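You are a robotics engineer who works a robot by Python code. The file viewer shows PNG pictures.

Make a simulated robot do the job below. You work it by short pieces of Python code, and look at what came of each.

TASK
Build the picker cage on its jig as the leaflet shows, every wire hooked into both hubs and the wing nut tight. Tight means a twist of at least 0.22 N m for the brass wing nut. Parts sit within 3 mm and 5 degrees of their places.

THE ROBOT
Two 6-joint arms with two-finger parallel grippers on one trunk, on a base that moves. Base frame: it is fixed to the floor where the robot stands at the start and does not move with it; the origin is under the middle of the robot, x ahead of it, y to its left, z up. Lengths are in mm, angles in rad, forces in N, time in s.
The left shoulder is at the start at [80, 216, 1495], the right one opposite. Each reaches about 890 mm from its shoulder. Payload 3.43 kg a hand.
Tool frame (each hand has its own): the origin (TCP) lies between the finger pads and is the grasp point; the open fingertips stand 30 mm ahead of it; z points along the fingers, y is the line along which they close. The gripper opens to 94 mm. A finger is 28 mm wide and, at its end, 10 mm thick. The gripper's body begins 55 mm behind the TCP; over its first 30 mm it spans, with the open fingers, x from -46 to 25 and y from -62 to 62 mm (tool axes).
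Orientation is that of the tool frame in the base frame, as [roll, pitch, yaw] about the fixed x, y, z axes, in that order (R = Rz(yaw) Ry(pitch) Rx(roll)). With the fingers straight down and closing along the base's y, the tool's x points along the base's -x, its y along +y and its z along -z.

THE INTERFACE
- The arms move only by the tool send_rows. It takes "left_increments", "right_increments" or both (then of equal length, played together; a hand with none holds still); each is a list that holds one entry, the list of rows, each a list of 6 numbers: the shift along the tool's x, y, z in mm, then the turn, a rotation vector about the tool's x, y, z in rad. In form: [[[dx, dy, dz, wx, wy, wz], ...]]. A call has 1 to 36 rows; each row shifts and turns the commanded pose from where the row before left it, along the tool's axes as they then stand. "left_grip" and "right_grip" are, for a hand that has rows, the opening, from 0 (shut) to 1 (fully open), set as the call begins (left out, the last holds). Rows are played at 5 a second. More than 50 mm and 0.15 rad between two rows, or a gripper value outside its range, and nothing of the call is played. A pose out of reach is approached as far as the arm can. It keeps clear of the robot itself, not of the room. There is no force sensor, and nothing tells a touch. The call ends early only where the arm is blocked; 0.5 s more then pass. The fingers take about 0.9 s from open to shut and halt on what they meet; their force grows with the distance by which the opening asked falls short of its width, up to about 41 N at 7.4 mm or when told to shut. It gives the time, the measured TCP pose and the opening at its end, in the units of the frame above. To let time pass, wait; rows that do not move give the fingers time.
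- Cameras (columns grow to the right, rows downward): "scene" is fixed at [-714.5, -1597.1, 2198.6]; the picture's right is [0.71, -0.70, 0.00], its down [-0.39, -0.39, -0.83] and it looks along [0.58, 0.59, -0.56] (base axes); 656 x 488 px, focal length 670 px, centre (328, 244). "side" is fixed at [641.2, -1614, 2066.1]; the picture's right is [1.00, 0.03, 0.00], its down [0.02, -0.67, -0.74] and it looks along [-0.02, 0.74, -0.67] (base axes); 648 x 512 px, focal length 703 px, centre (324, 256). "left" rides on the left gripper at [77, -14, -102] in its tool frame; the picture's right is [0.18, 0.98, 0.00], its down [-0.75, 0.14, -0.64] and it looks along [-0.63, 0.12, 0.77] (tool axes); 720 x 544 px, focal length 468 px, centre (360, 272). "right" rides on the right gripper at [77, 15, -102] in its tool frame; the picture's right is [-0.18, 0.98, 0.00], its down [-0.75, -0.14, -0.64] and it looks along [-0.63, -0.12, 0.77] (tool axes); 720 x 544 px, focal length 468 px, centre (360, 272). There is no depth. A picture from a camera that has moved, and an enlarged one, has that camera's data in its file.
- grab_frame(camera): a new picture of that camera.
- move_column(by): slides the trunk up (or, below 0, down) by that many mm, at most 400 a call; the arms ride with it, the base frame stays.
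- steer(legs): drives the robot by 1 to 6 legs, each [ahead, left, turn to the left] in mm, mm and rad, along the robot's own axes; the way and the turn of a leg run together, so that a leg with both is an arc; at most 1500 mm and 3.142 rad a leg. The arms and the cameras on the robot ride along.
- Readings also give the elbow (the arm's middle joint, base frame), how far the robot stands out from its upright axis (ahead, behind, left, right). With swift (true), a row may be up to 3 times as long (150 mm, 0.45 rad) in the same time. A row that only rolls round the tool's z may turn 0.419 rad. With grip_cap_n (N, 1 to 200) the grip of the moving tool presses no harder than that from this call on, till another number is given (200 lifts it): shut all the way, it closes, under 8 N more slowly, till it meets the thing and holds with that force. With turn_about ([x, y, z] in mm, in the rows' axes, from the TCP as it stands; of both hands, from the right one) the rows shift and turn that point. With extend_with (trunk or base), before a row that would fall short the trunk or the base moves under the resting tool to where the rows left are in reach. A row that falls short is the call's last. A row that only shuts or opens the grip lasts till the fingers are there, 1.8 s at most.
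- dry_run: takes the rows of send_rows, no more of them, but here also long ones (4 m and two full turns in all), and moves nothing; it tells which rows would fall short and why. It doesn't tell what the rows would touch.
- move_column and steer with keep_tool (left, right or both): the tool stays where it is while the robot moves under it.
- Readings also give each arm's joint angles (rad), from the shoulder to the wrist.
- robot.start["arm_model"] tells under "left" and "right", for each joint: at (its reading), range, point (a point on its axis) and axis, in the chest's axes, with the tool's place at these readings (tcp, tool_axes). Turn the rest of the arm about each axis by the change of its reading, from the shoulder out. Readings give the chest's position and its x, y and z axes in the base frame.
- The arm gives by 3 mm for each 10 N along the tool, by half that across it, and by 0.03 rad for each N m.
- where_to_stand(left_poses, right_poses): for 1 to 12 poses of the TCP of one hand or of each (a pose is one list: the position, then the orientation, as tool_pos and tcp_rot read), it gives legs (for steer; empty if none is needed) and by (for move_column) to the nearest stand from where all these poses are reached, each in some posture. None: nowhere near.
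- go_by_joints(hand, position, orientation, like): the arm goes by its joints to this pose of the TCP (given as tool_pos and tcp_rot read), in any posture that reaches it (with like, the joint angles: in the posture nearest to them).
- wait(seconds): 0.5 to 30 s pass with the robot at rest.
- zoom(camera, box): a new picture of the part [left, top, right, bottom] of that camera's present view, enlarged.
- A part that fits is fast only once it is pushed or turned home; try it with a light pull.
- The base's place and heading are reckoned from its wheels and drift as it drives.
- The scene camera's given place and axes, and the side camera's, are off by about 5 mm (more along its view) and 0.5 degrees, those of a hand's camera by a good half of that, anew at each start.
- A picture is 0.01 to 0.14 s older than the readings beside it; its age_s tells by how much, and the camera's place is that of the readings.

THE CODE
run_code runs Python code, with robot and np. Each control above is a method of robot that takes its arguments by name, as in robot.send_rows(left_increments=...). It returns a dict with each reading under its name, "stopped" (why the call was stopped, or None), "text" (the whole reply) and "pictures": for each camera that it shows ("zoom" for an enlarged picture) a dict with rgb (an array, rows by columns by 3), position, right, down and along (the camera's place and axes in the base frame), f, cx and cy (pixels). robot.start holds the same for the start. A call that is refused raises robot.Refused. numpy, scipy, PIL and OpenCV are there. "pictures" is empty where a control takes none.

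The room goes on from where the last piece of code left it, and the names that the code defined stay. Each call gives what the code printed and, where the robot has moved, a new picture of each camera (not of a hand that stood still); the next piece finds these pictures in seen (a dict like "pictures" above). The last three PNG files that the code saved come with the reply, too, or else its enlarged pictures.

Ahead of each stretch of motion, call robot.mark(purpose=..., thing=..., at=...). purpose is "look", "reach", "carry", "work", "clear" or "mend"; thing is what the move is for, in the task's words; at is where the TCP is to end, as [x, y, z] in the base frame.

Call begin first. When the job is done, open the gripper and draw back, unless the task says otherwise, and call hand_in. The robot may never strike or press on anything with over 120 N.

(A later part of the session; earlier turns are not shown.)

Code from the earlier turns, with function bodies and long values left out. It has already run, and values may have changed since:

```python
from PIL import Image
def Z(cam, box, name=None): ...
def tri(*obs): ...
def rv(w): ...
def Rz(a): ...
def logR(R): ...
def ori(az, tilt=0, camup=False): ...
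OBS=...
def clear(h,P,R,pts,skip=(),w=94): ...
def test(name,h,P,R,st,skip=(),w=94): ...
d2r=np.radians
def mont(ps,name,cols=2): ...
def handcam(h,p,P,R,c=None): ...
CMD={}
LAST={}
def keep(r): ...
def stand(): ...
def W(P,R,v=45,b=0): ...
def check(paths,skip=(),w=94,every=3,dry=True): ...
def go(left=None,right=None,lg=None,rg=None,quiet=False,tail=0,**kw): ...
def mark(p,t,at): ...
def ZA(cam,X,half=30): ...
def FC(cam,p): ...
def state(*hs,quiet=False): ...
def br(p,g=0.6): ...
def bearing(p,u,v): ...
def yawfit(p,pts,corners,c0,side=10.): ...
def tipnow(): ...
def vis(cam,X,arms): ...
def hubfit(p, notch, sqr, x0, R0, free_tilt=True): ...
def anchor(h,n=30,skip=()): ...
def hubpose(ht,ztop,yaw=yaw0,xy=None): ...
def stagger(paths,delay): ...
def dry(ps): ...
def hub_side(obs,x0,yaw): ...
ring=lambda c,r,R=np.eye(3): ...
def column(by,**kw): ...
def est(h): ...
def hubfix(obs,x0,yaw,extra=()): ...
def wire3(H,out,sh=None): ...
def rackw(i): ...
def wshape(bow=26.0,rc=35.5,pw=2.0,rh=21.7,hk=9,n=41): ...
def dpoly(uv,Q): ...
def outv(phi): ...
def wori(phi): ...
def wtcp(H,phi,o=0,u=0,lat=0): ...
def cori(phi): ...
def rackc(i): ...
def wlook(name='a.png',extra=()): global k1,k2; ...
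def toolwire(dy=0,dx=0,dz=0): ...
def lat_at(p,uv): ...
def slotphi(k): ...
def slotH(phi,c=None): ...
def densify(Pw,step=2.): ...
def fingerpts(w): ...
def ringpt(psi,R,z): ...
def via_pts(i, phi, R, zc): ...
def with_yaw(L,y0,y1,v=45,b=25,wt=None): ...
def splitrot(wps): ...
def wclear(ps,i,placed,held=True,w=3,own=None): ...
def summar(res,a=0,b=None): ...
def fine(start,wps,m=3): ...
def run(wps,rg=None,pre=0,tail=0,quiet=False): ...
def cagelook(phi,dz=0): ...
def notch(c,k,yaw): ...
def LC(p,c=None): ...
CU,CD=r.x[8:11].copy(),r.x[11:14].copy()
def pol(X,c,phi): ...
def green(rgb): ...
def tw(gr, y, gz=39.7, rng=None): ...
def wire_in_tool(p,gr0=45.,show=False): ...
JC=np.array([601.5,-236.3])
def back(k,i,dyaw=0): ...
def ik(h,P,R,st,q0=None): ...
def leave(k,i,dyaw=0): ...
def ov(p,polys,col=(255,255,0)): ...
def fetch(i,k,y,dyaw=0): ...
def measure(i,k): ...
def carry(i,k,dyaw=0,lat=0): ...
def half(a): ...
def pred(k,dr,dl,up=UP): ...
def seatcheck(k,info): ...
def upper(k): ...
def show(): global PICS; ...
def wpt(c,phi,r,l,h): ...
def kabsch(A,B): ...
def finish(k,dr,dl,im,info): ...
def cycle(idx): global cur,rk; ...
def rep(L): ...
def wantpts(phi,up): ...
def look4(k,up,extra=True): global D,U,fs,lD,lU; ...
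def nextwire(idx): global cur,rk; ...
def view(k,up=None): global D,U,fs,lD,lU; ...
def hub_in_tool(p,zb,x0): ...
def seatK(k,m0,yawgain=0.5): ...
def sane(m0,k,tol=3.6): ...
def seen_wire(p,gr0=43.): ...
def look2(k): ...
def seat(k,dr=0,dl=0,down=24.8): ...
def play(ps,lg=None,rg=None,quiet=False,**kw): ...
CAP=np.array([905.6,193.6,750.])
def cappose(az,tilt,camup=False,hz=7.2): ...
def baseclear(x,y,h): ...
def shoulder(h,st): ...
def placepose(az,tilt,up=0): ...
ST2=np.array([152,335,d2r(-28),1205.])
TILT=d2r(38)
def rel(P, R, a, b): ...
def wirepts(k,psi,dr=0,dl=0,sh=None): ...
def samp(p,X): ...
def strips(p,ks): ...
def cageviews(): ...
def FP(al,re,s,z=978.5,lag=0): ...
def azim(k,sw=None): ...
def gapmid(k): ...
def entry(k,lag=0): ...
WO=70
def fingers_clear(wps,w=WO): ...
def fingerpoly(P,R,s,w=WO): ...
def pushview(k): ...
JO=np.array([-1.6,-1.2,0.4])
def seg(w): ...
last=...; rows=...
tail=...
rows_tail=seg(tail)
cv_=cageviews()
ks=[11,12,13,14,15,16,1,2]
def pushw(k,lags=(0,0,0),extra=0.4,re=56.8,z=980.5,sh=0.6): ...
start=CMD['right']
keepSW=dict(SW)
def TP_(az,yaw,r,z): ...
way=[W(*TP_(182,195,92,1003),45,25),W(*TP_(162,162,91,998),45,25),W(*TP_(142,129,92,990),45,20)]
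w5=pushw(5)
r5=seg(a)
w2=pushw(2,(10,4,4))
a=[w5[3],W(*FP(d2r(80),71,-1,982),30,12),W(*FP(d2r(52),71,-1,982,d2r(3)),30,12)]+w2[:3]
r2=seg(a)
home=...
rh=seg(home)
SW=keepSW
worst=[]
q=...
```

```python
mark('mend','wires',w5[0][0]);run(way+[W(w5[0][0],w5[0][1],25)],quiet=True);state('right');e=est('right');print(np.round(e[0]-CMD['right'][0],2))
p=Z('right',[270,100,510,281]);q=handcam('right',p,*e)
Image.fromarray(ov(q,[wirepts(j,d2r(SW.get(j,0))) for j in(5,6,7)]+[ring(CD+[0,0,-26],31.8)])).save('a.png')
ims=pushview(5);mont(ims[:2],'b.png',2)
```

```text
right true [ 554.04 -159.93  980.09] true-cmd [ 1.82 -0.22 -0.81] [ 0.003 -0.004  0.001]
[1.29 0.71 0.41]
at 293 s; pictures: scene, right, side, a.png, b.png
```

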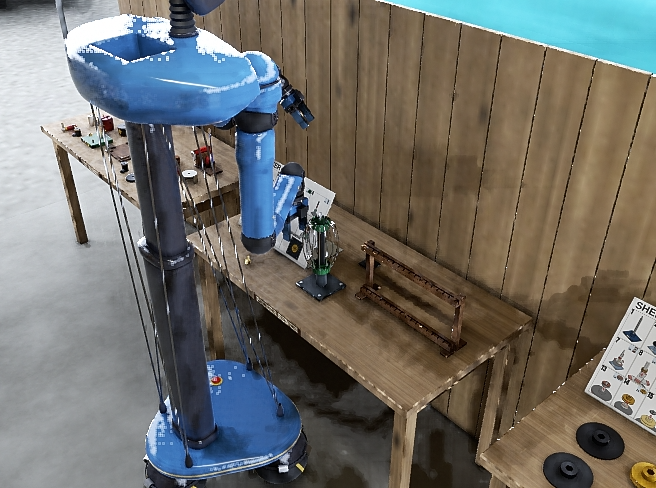

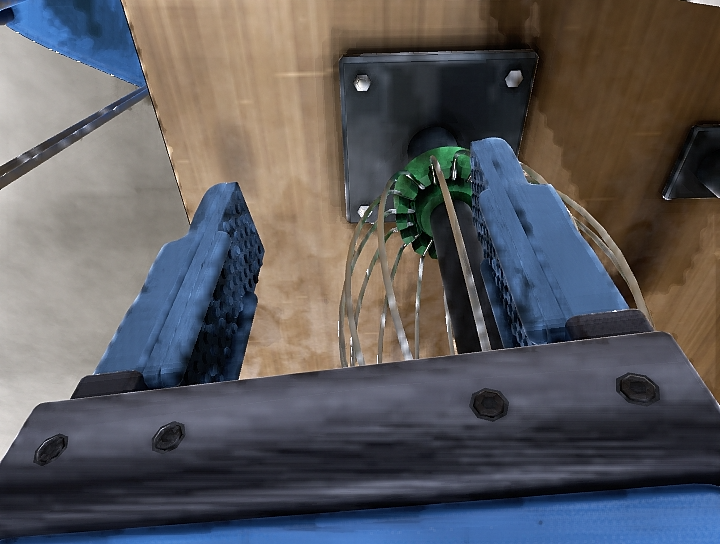

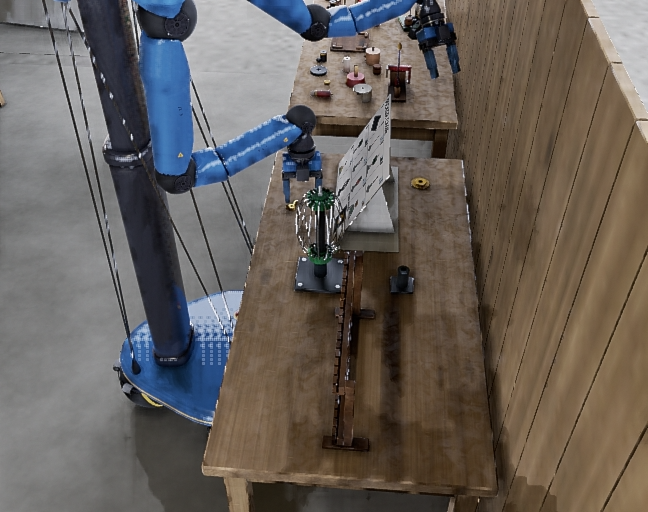

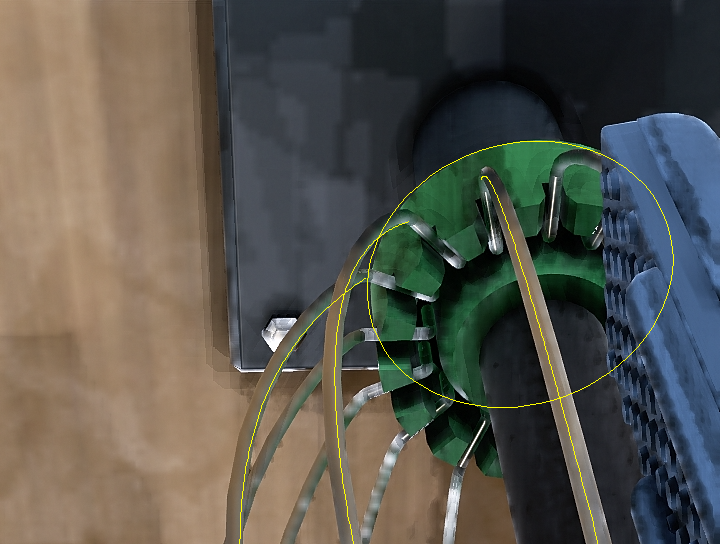

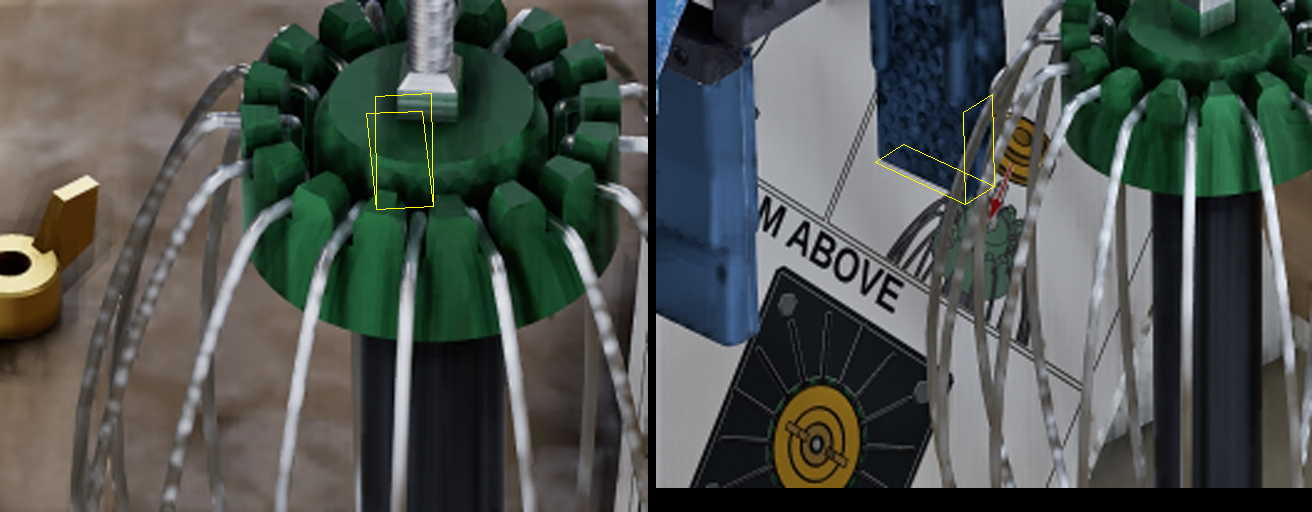

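```python
start=CMD['right']
r5=seg(w5[1:3]);r2=seg([w5[3],W(*FP(d2r(80),71,-1,982),30,12),W(*FP(d2r(52),71,-1,982,d2r(3)),30,12)]+w2[:3]);rh=seg(home);CMD['right']=start
mark('mend','wires',r2[-1][0]);play({'right':r5+r2+rh[:9]},quiet=True);state('right');e=est('right')
p=Z('right',[270,100,510,281]);q=handcam('right',p,*e)
cv_=cageviews();ks=[1,2,3,4,5,6,7,8]
mont(strips(cv_[0],ks)+strips(cv_[1],ks)+strips(q,ks),'a.png',8);mont([ov(q,[wirepts(j,0) for j in(4,5,6,7)]+[ring(CD+[0,0,-26],31.8)])]+cv_[:1],'b.png',2)
```

```text
right true [ 558.89 -153.53 1003.46] true-cmd [3.14 0.55 1.06] [-0.002  0.004  0.002]
at 300 s; pictures: scene, right, side, a.png, b.png
```

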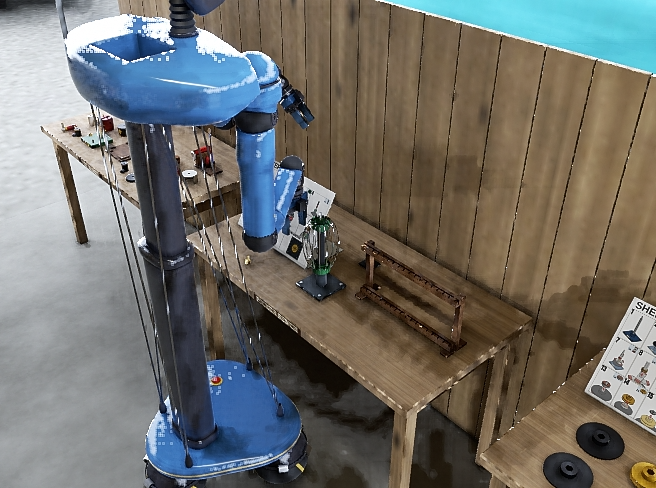

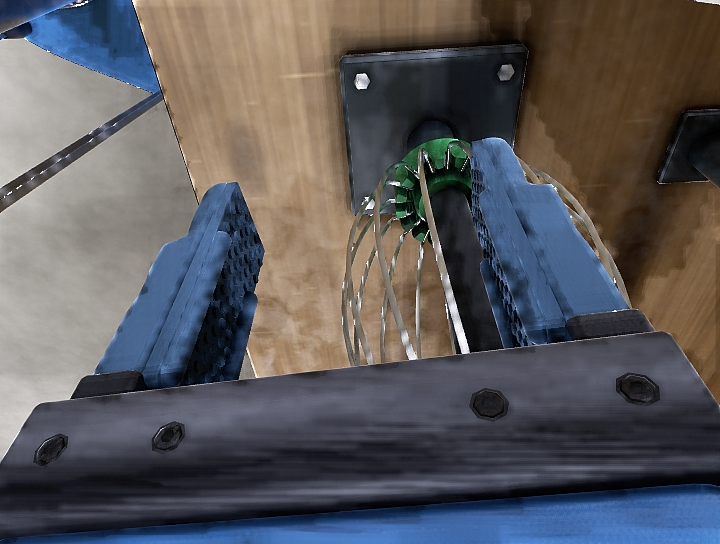

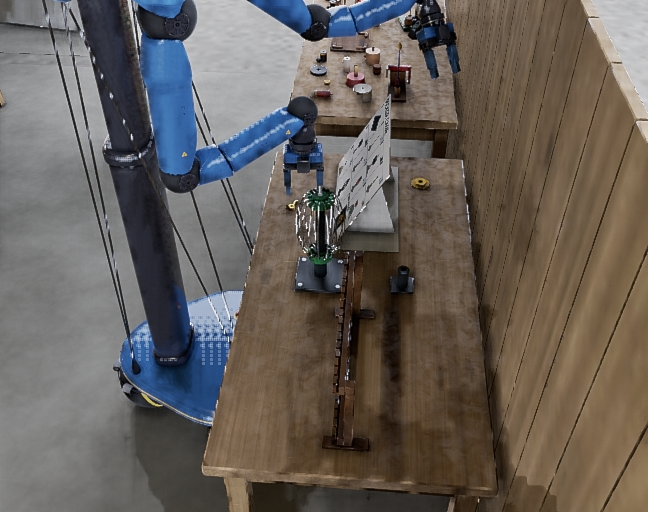

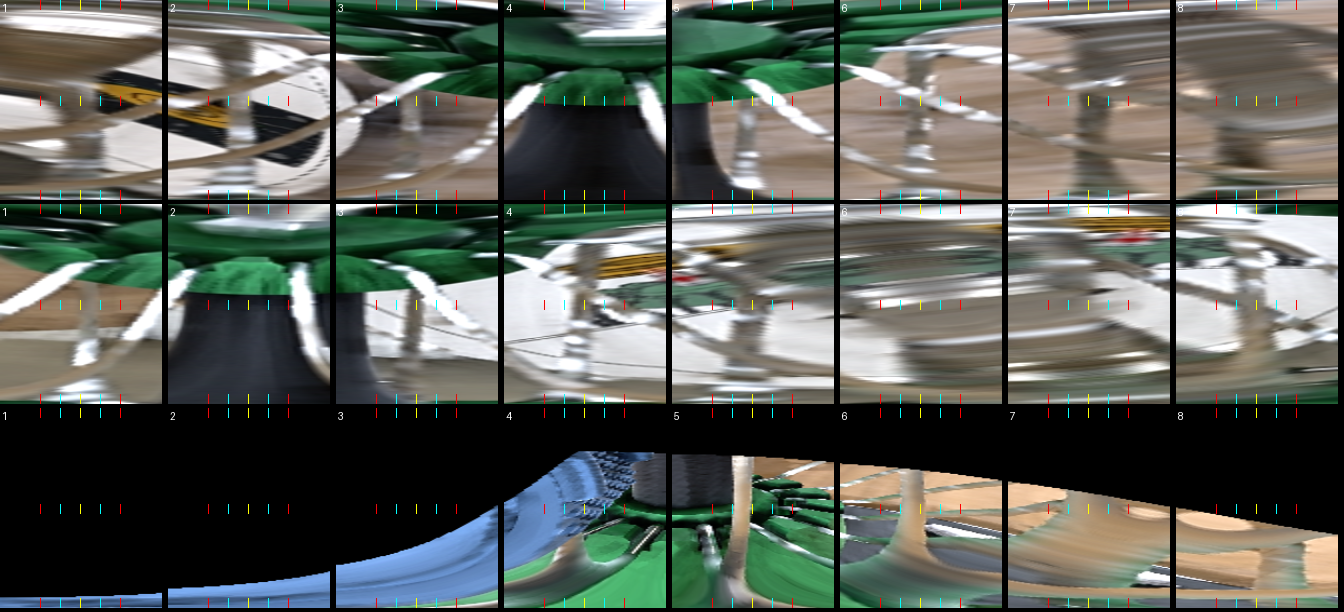

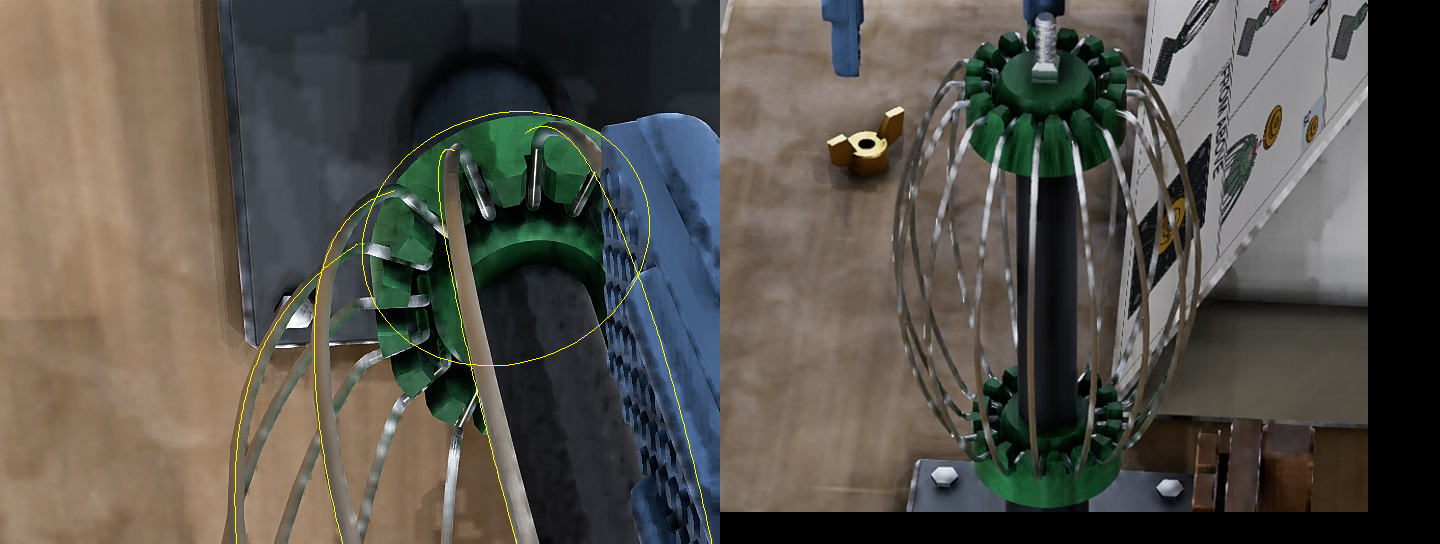

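```python
SW={k:0 for k in SW}
wps=[W(*FP(d2r(115),76,-1,1003),45,25),W(*TP_(164,150,106,1003),45,25),W(*TP_(178,185,122,1003),45)]
print(fingers_clear(wps));mark('clear','wires',wps[-1][0]);run(wps,rg=38,quiet=True)
b0=np.array(LAST['robot x, y, heading']);th=ST2[2]-b0[2];d=Rz(-b0[2]-th/2)[:2,:2]@(ST2[:2]-b0[:2])/(np.sin(th/2)/(th/2));print(b0,d,th)
sA=np.array(stand());print('right after',rel(*CMD['right'],sA,ST2)[0])
mark('reach','brass cap',rel(*CMD['left'],sA,np.r_[ST2[:3],sA[3]])[0])
r=keep(robot.steer(legs=[[round(float(d[0]),1),round(float(d[1]),1),round(float(th),4)]]));print(r['text'][:900])
sB=np.array(stand());print(sA,sB)
```

```text
[14.2, 14.8, 14.5, 15.6, 18.7, 20.9, 22.4, 26.5, 32.7, 37.0, 42.3, 48.5, 50.1, 50.3]
[226.3   -81.3     0.003] [-173.973  390.136] -0.4916921905584123
right after [302.289  83.431 703.9  ]
time: 306.3
left_tool_pos: [905.2, 254.3, 1158.5]
left_tcp_rot: [-3.138, 0.67, 1.569]
left_grip_width: 60.1
left_joint angles: [0.295, 0.756, 0.0, 1.1, 0.66, -1.681, -1.246]
left_elbow: [596.1, 438.8, 1266.8]
right_tool_pos: [306.0, 89.5, 1003.8]
right_tcp_rot: [-3.14, 0.001, 2.741]
right_grip_width: 37.7
right_joint angles: [-0.361, -0.478, 0.0, 2.3, 0.0, -1.82, 0.274]
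right_elbow: [-7.5, 131.4, 1165.3]
trunk travel left (down, up): [-836.0, 4.0]
robot x, y, heading: [152.7, 340.5, -0.49]
stands out: [753.0, 401.0, 449.0, 340.0]
chest position: [154.4, 343.7, 1505.0]
chest axes: [[0.8829, -0.4695, 0.0005], [0.4695, 0.8829, -0.0017], [0.0004, 0.0017, 1.0]]
[ 227.4    -81.3     -0.001 1504.5  ] [ 154.4    343.7     -0.489 1505.   ]
at 306 s; pictures: scene, right, left, side
```

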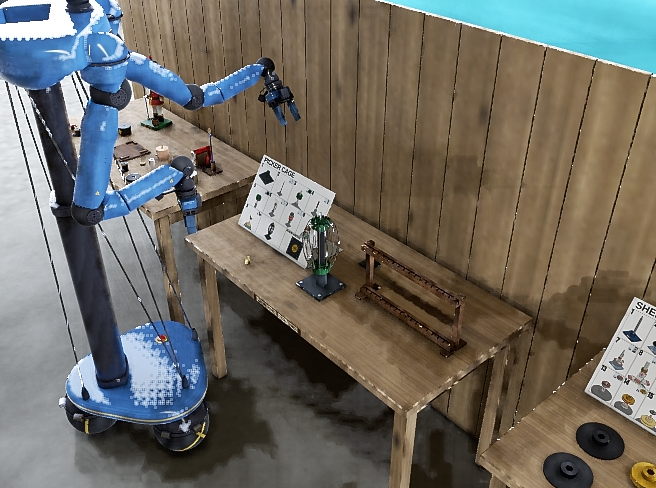

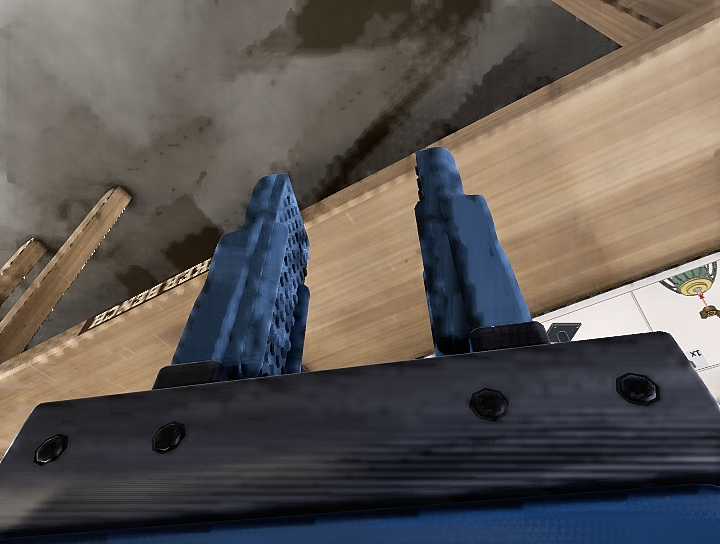

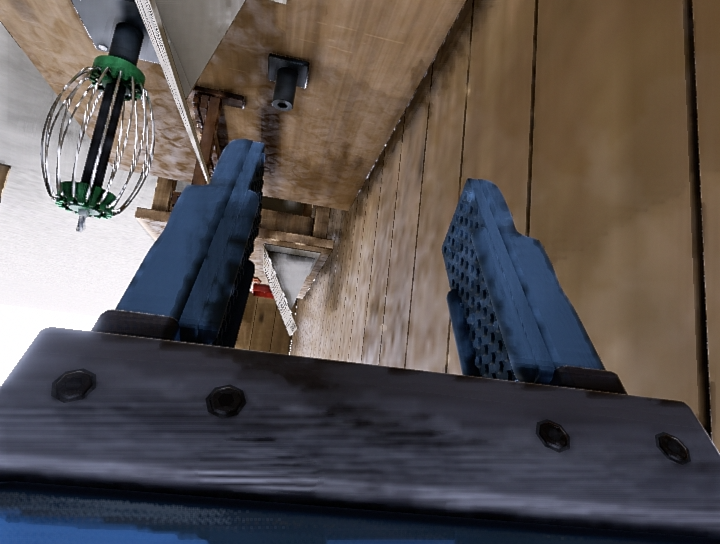

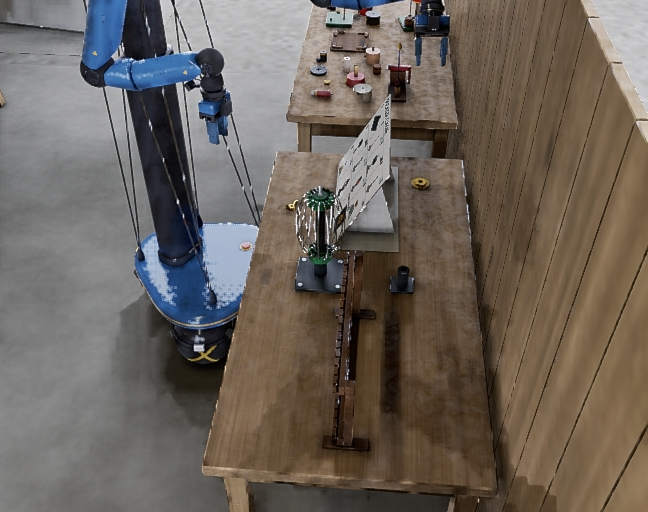

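```python
b1=np.array(LAST['robot x, y, heading']);sA_=np.r_[b0,1504.5];sB_=np.r_[b1,1504.5]
for h in CMD: CMD[h]=rel(*CMD[h],sA_,sB_)
state('left','right')
def handwire(P,R,w):
    L=[]
    for s in(-1,1):
        y0,y1=s*w/2,s*(w/2+10);L.append([P+R@np.array(v) for v in([-14,y0,-45],[-14,y0,30],[14,y0,30],[14,y0,-45])]);L.append([P+R@np.array(v) for v in([-14,y0,30],[-14,y1,30],[14,y1,30],[14,y0,30])])
    return L
hv={};ims=[]
for h in('left','right'):
    e=est(h);print(h,np.round(e[0],1),np.round(e[0]-CMD[h][0],1))
    for c in('side','scene'):
        hv[h,c]=FC(c,ZA(c,e[0],28));ims.append(ov(hv[h,c],handwire(*e,LAST[h+'_grip_width'])))
mont(ims,'a.png',2)
```

```text
left true [ 905.93  255.05 1158.55] true-cmd [ 3.62  9.52 -0.65] [-0.006  0.002  0.002]
right true [ 305.37   91.55 1003.98] true-cmd [2.87 4.01 0.58] [-0.001  0.     0.005]
left [ 905.4  255.1 1159. ] [ 3.1  9.5 -0.2]
right [ 305.6   91.2 1004.1] [3.1 3.7 0.7]
at 306 s; pictures: a.png
```

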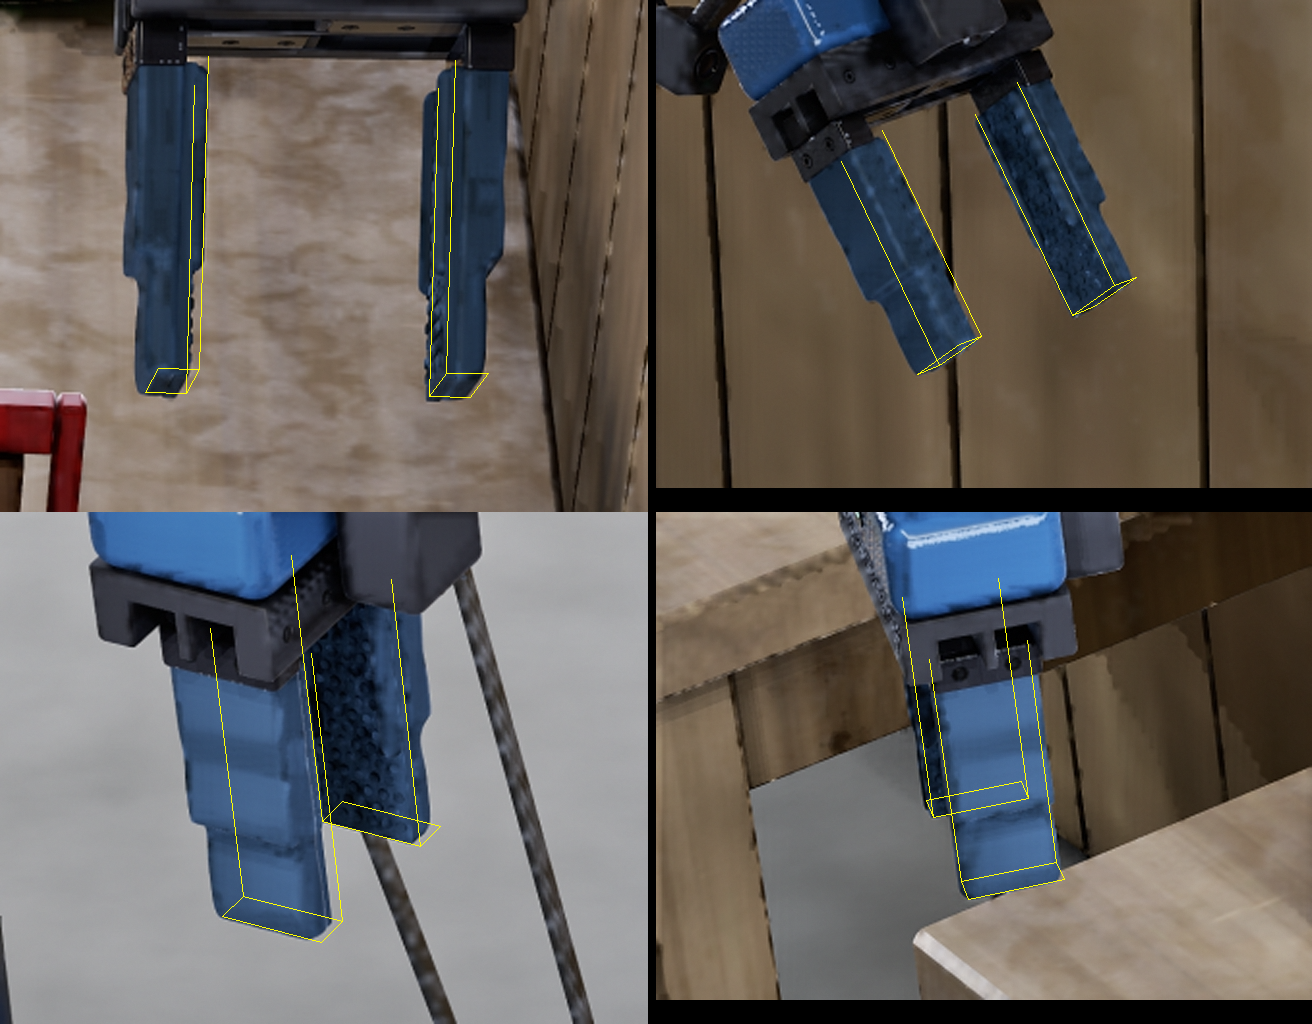

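```python
DR=np.array([-1.7,-0.5,0])
for h in CMD:
    c=rel(*CMD[h],sB_,sA_);c=rel(*c,np.array([227,-81.5,-0.001,1504.5]),np.array([153.5,342.1,-0.489,1504.5]));CMD[h]=(c[0]+DR,c[1])
_est0=est
def est(h):
    P,R=_est0(h);return P+DR,R
state('left','right',quiet=True)
for h in CMD: e=est(h);print(h,np.round(CMD[h][0],1),'est-cmd',np.round(e[0]-CMD[h][0],1),np.round(logR(e[1]@CMD[h][1].T),4))
ST=np.array([151.8,341.6,-0.489,1504.5])
for dz in(-100,-150,-200,-250,-305):
    for h in CMD:
        e=est(h);test('%s %d'%(h,dz),h,e[0]+[0,0,dz],e[1],tuple(ST+[0,0,0,dz]),(),60)
P,R=cappose(d2r(-90),TILT)
for dz in(-290,-305,-320): test('cap',"left",P,R,tuple(ST+[0,0,0,dz]),('table',),50);test('place','left',*placepose(d2r(-72),TILT,35),tuple(ST+[0,0,0,dz]),('cage','axle'),40)
# leaflet outline check
top=[[777,-130,1014],[800,283,1014]];b_=OBS['leaf'];C=[b_[0]+b_[2]@(b_[1]*[sx,sy,0]) for sx,sy in((-1,-1),(1,-1),(1,1),(-1,1),(-1,-1))]
mont([ov(FC(c,ZA(c,[780,150,870],95)),[C,ring(CAP+[0,0,4],29)]) for c in('side','scene')],'a.png',2)
```

```text
left [ 901.4  250.9 1159.2] est-cmd [ 2.3  3.7 -0.2] [-0.006  0.002 -0.003]
right [ 302.3   89.9 1003.4] est-cmd [1.6 0.8 0.7] [-0.     0.001  0.   ]
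left -100 [ 0.3   0.76  0.    1.09  0.66 -1.68 -1.25] err 0.0 mg 0.33 elbow [ 595.  442. 1167.] [('leaf', 62), ('prop', 114), ('wall', 123)]
right -100 [-0.37 -0.47  0.    2.3  -0.   -1.82  0.28] err 0.0 mg 0.18 elbow [ -11.  130. 1065.] [('table', 154), ('cage', 306), ('leaf', 325)]
left -150 [ 0.3   0.76  0.    1.09  0.66 -1.68 -1.25] err 0.0 mg 0.33 elbow [ 595.  442. 1117.] [('leaf', 55), ('prop', 70), ('wall', 123)]
right -150 [-0.37 -0.47  0.    2.3  -0.   -1.82  0.28] err 0.0 mg 0.18 elbow [ -11.  130. 1015.] [('table', 118), ('cage', 306), ('leaf', 309)]
left -200 [ 0.3   0.76  0.    1.09  0.66 -1.68 -1.25] err 0.0 mg 0.33 elbow [ 595.  442. 1067.] [('prop', 41), ('leaf', 48), ('wall', 123)]
right -200 [-0.37 -0.47  0.    2.3  -0.   -1.82  0.28] err 0.0 mg 0.18 elbow [-11. 130. 965.] [('table', 95), ('leaf', 287), ('cage', 306)]
left -250 [ 0.3   0.76  0.    1.09  0.66 -1.68 -1.25] err 0.0 mg 0.33 elbow [ 595.  442. 1017.] [('prop', 34), ('leaf', 49), ('wall', 123)]
right -250 [-0.37 -0.47  0.    2.3  -0.   -1.82  0.28] err 0.0 mg 0.18 elbow [-11. 130. 915.] [('table', 82), ('leaf', 273), ('cage', 306)]
left -305 [ 0.3   0.76  0.    1.09  0.66 -1.68 -1.25] err 0.0 mg 0.33 elbow [595. 442. 962.] [('prop', 31), ('table', 71), ('leaf', 74)]
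right -305 [-0.37 -0.47  0.    2.3  -0.   -1.82  0.28] err 0.0 mg 0.18 elbow [-11. 130. 860.] [('table', 58), ('leaf', 268), ('cage', 312)]
cap [ 0.22  0.81  0.    0.75  0.65 -1.39 -1.36] err 0.0 mg 0.62 elbow [600. 417. 991.] [('prop', 29), ('leaf', 39), ('wall', 118)]
place [-0.71  1.23  0.    0.89  0.04 -1.45 -0.05] err 0.0 mg 0.55 elbow [ 452.  165. 1127.] [('rack', 173), ('leaf', 177), ('jig', 215)]
cap [ 0.22  0.8   0.    0.81  0.64 -1.43 -1.33] err 0.0 mg 0.57 elbow [599. 418. 974.] [('prop', 29), ('leaf', 40), ('wall', 118)]
place [-0.71  1.25  0.    0.88  0.04 -1.47 -0.05] err 0.0 mg 0.54 elbow [ 453.  163. 1122.] [('rack', 173), ('leaf', 177), ('jig', 215)]
cap [ 0.22  0.8   0.    0.86  0.64 -1.48 -1.3 ] err 0.0 mg 0.53 elbow [598. 418. 958.] [('prop', 29), ('leaf', 41), ('wall', 118)]
place [-0.71  1.28  0.    0.86  0.04 -1.49 -0.05] err 0.0 mg 0.52 elbow [ 454.  161. 1118.] [('rack', 173), ('leaf', 177), ('jig', 215)]
at 306 s; pictures: a.png
```

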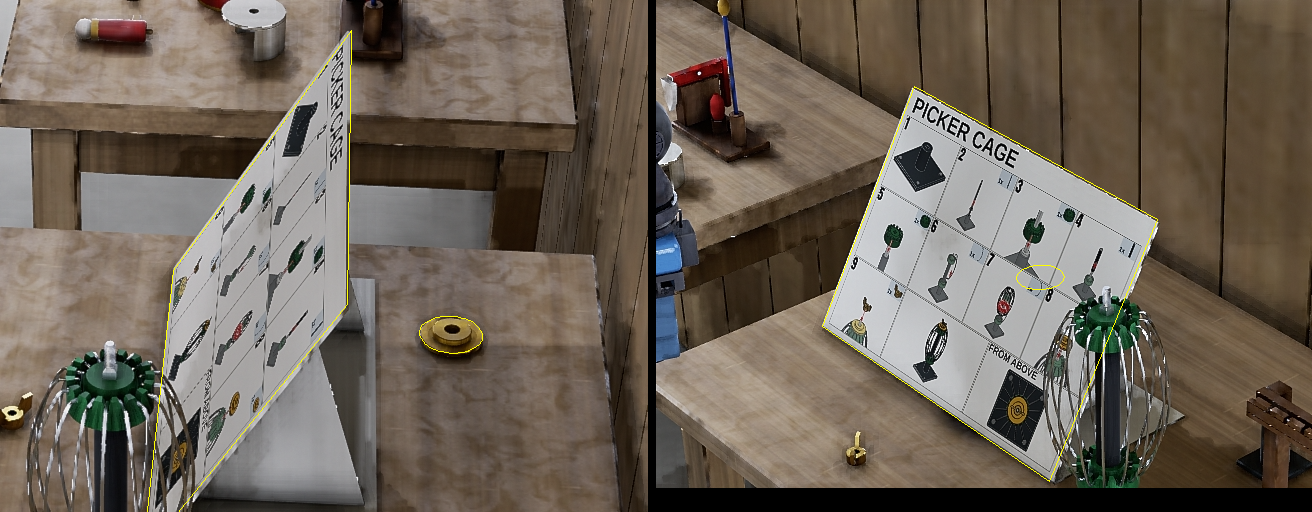

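```python
mark('reach','brass cap',CMD['left'][0]+[0,0,-300]);column(-300);state('left','right',quiet=True)
e=est('left');print(np.round(e[0],1),np.round(e[0]-CMD['left'][0],1))
sc=FC('side',ZA('side',CAP+[0,20,40],32));lc=Z('left',[210,0,510,227]);q=handcam('left',lc,*e)
polys=[ring(CAP+[0,0,4],29),ring(CAP+[0,0,10.5],18),ring(CAP+[0,0,10.5],7.5)]
mont([ov(sc,polys+handwire(*e,60)),ov(q,polys)],'a.png',2)
```

```text
None [154.3, 340.7, 1204.8] [-536.0, 304.0]
left cmd [901.4 250.9 859.2] meas-cmd [ 4.1  0.9 -1.2] fk-cmd [3.7 2.2 1. ] rot [-0.006  0.003 -0.002] w 60.1 q [0.295, 0.756, 0.0, 1.101, 0.66, -1.681, -1.244] cz 1204.8 t 310.3
right cmd [302.3  89.9 703.4] meas-cmd [ 2.5 -0.8  1.6] fk-cmd [ 3.9 -0.3  2.6] rot [0.003 0.001 0.002] w 37.7 q [-0.361, -0.476, 0.0, 2.304, 0.0, -1.824, 0.274] cz 1204.8 t 310.3
[903.4 251.8 859.4] [2.1 0.9 0.2]
at 310 s; pictures: scene, right, left, side, a.png
```

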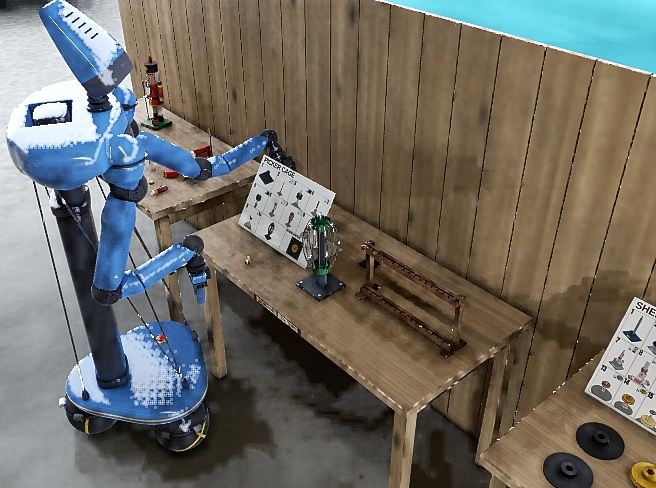

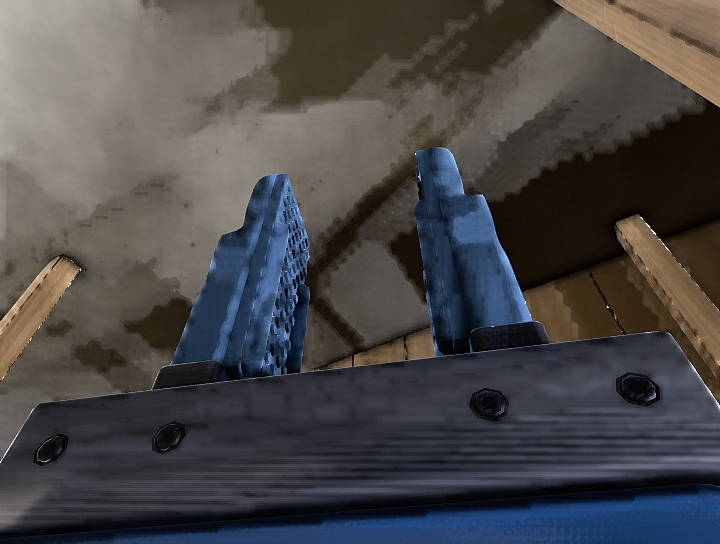

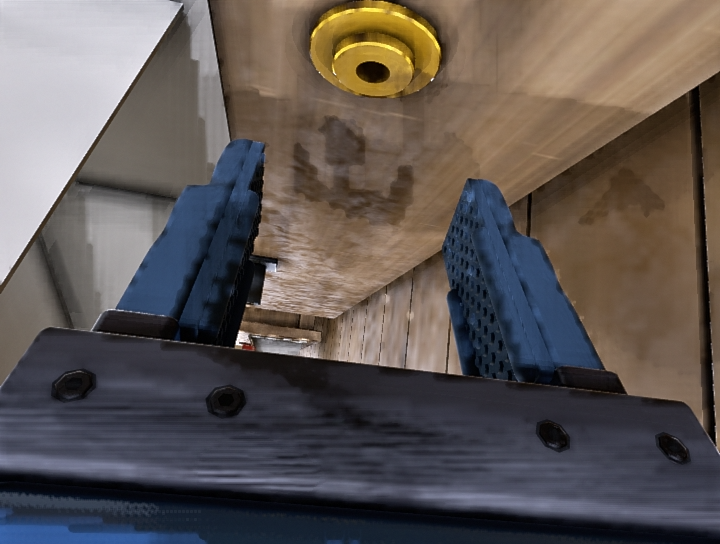

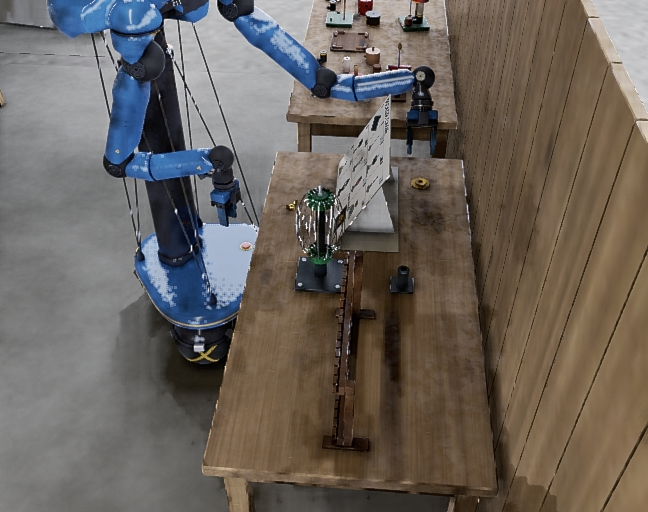

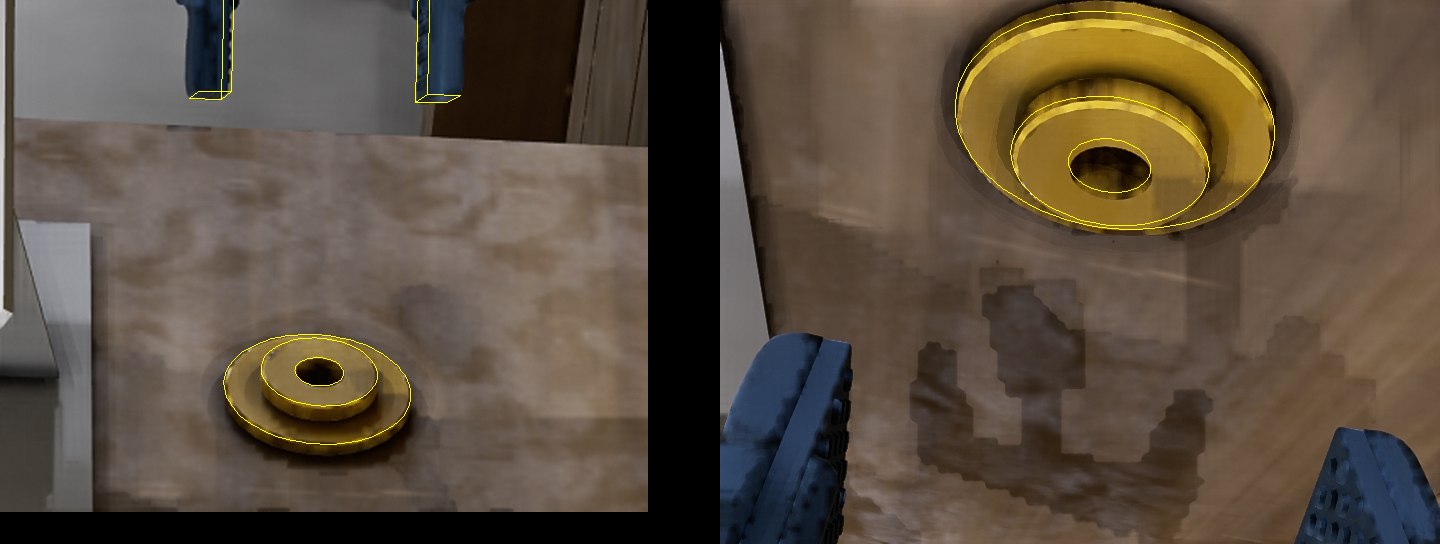

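```python
X,r=tri((sc,319,372),(q,391,173));print(X,r)
RC=ori(d2r(-90),TILT);LE=e[0]-CMD['left'][0];RE=logR(e[1]@CMD['left'][1].T);print(LE,RE)
RLE=np.array([-0.005,0.002,-0.002])
def lori(R): return rv(-RLE)@R
GC=np.array([X[0],X[1]+8.4,X[2]-6.5+31.3])
pre=GC+[0,6,15]-LE
check({'left':[W(pre,lori(RC),20)]},skip=('table',),w=50,every=2)
mark('reach','brass cap',GC);go(left=[W(pre,lori(RC),20)],lg=47,quiet=True);state('left',quiet=True);e=est('left');print(np.round(e[0],1),np.round(e[0]-CMD['left'][0],1),logR(e[1]@RC.T))
sc=FC('side',ZA('side',CAP+[0,10,20],22));lc=Z('left',[250,60,490,241]);q=handcam('left',lc,*e)
C0=X-[0,0,10.5];polys=[ring(C0+[0,0,4],29),ring(C0+[0,0,10.5],18),ring(C0+[0,0,10.5],7.5)]
mont([ov(sc,polys+handwire(*e,47)),ov(q,polys+handwire(*e,47))],'a.png',2);mont([sc,q],'b.png',2)
```

```text
[905.557 192.91  761.106] [0.42, 0.42]
[2.077 0.868 0.185] [-0.005  0.003 -0.002]
rows 5
  left 0 [902. 245. 851.] [ 0.28  0.74  0.    1.1   0.65 -1.66 -1.24] [('prop', 26), ('leaf', 66)]
  left 2 [903. 223. 822.] [ 0.24  0.75  0.    0.99  0.64 -1.56 -1.27] [('prop', 26), ('leaf', 50)]
  left 4 [903. 206. 801.] [ 0.21  0.77  0.    0.89  0.63 -1.47 -1.3 ] [('prop', 27), ('leaf', 39)]
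left worst (26, 'prop', 0) margin 0.35 err 0.0 dq 0.07
every row is in reach
[904.  208.3 800.6] [ 0.6  1.8 -0.1] [-0.    -0.002 -0.003]
at 312 s; pictures: scene, left, side, a.png, b.png
```

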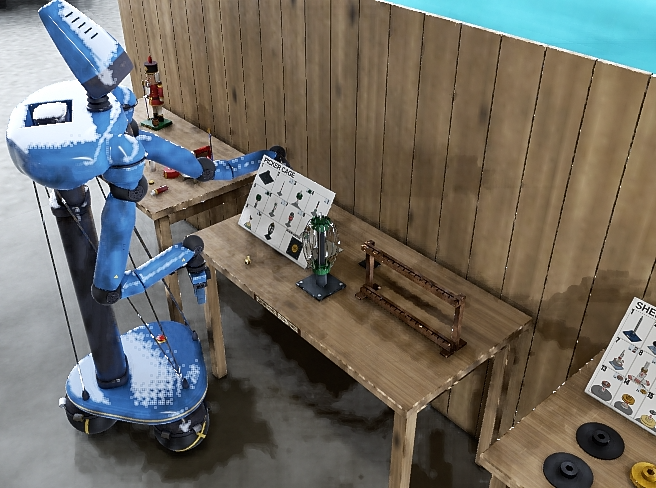

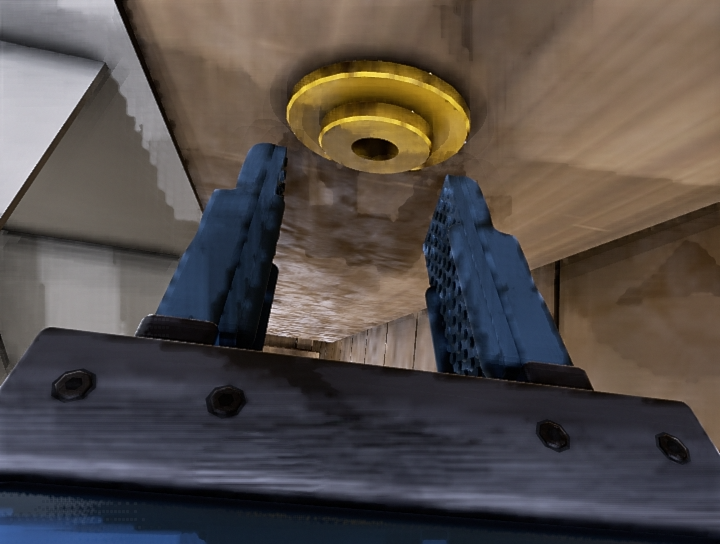

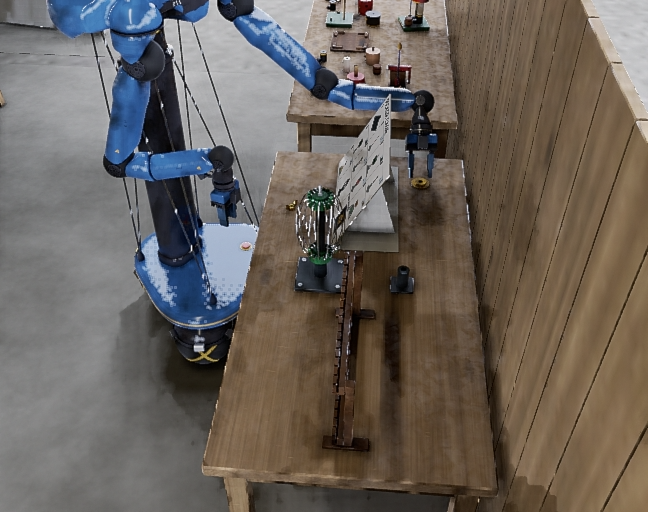

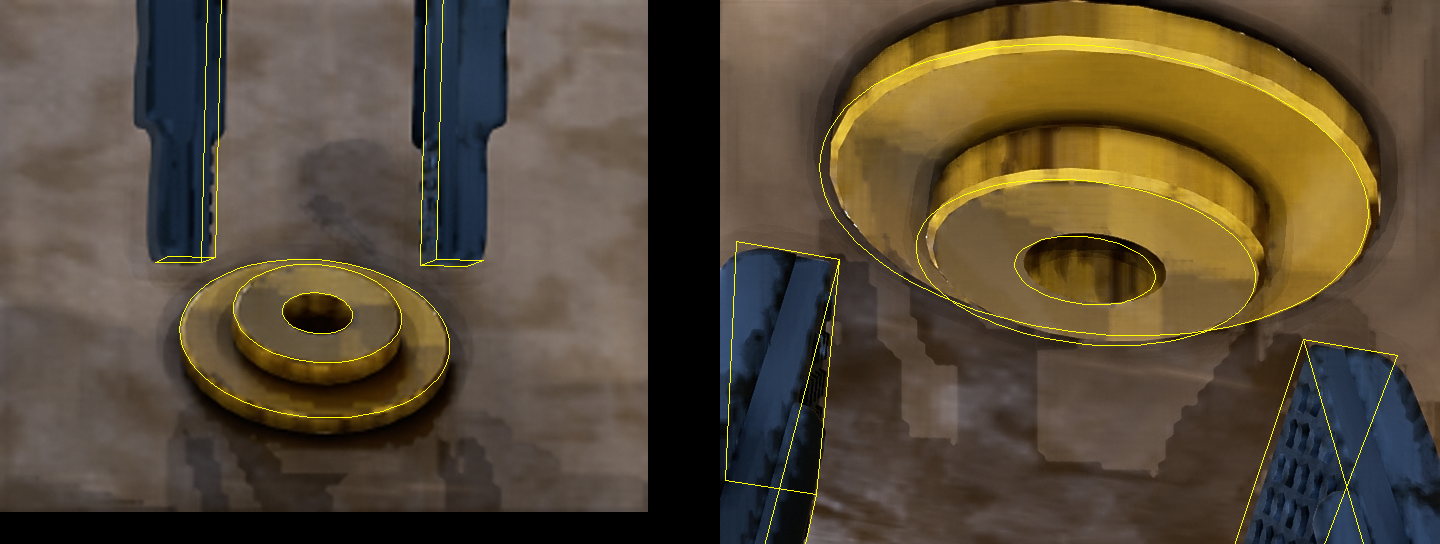

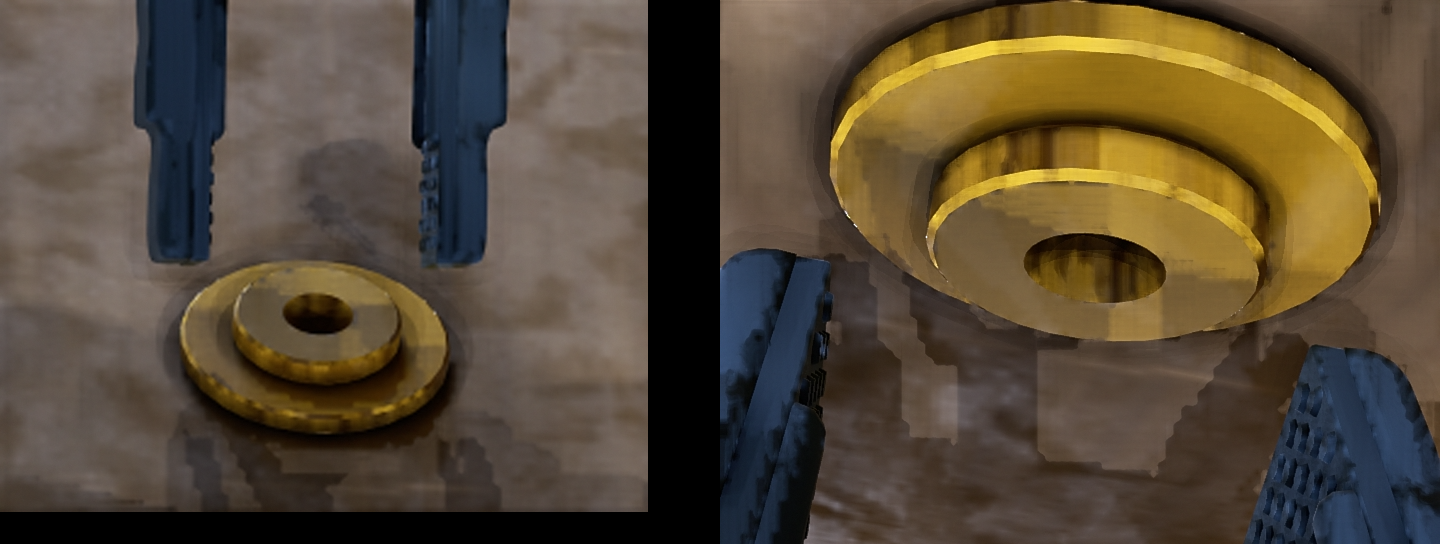

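```python
P,R=CMD['left'];go(left=[W(P+[2.2,-6,-9],R,7,3),W(P+[2.3,-7,-15.2],R,4)],quiet=True);state('left',quiet=True);e=est('left');print(np.round(e[0],1),np.round(e[0]-CMD['left'][0],1),logR(e[1]@RC.T))
sc=FC('side',ZA('side',CAP+[0,10,20],22));lc=Z('left',[250,100,490,281]);q=handcam('left',lc,*e)
mont([ov(sc,polys+handwire(*e,47)),ov(q,polys+handwire(*e,47))],'a.png',2);mont([sc,q],'b.png',2)
```

```text
[905.8 201.3 787.5] [-0.   1.8  2. ] [-0.001 -0.002 -0.005]
at 313 s; pictures: scene, left, side, a.png, b.png
```

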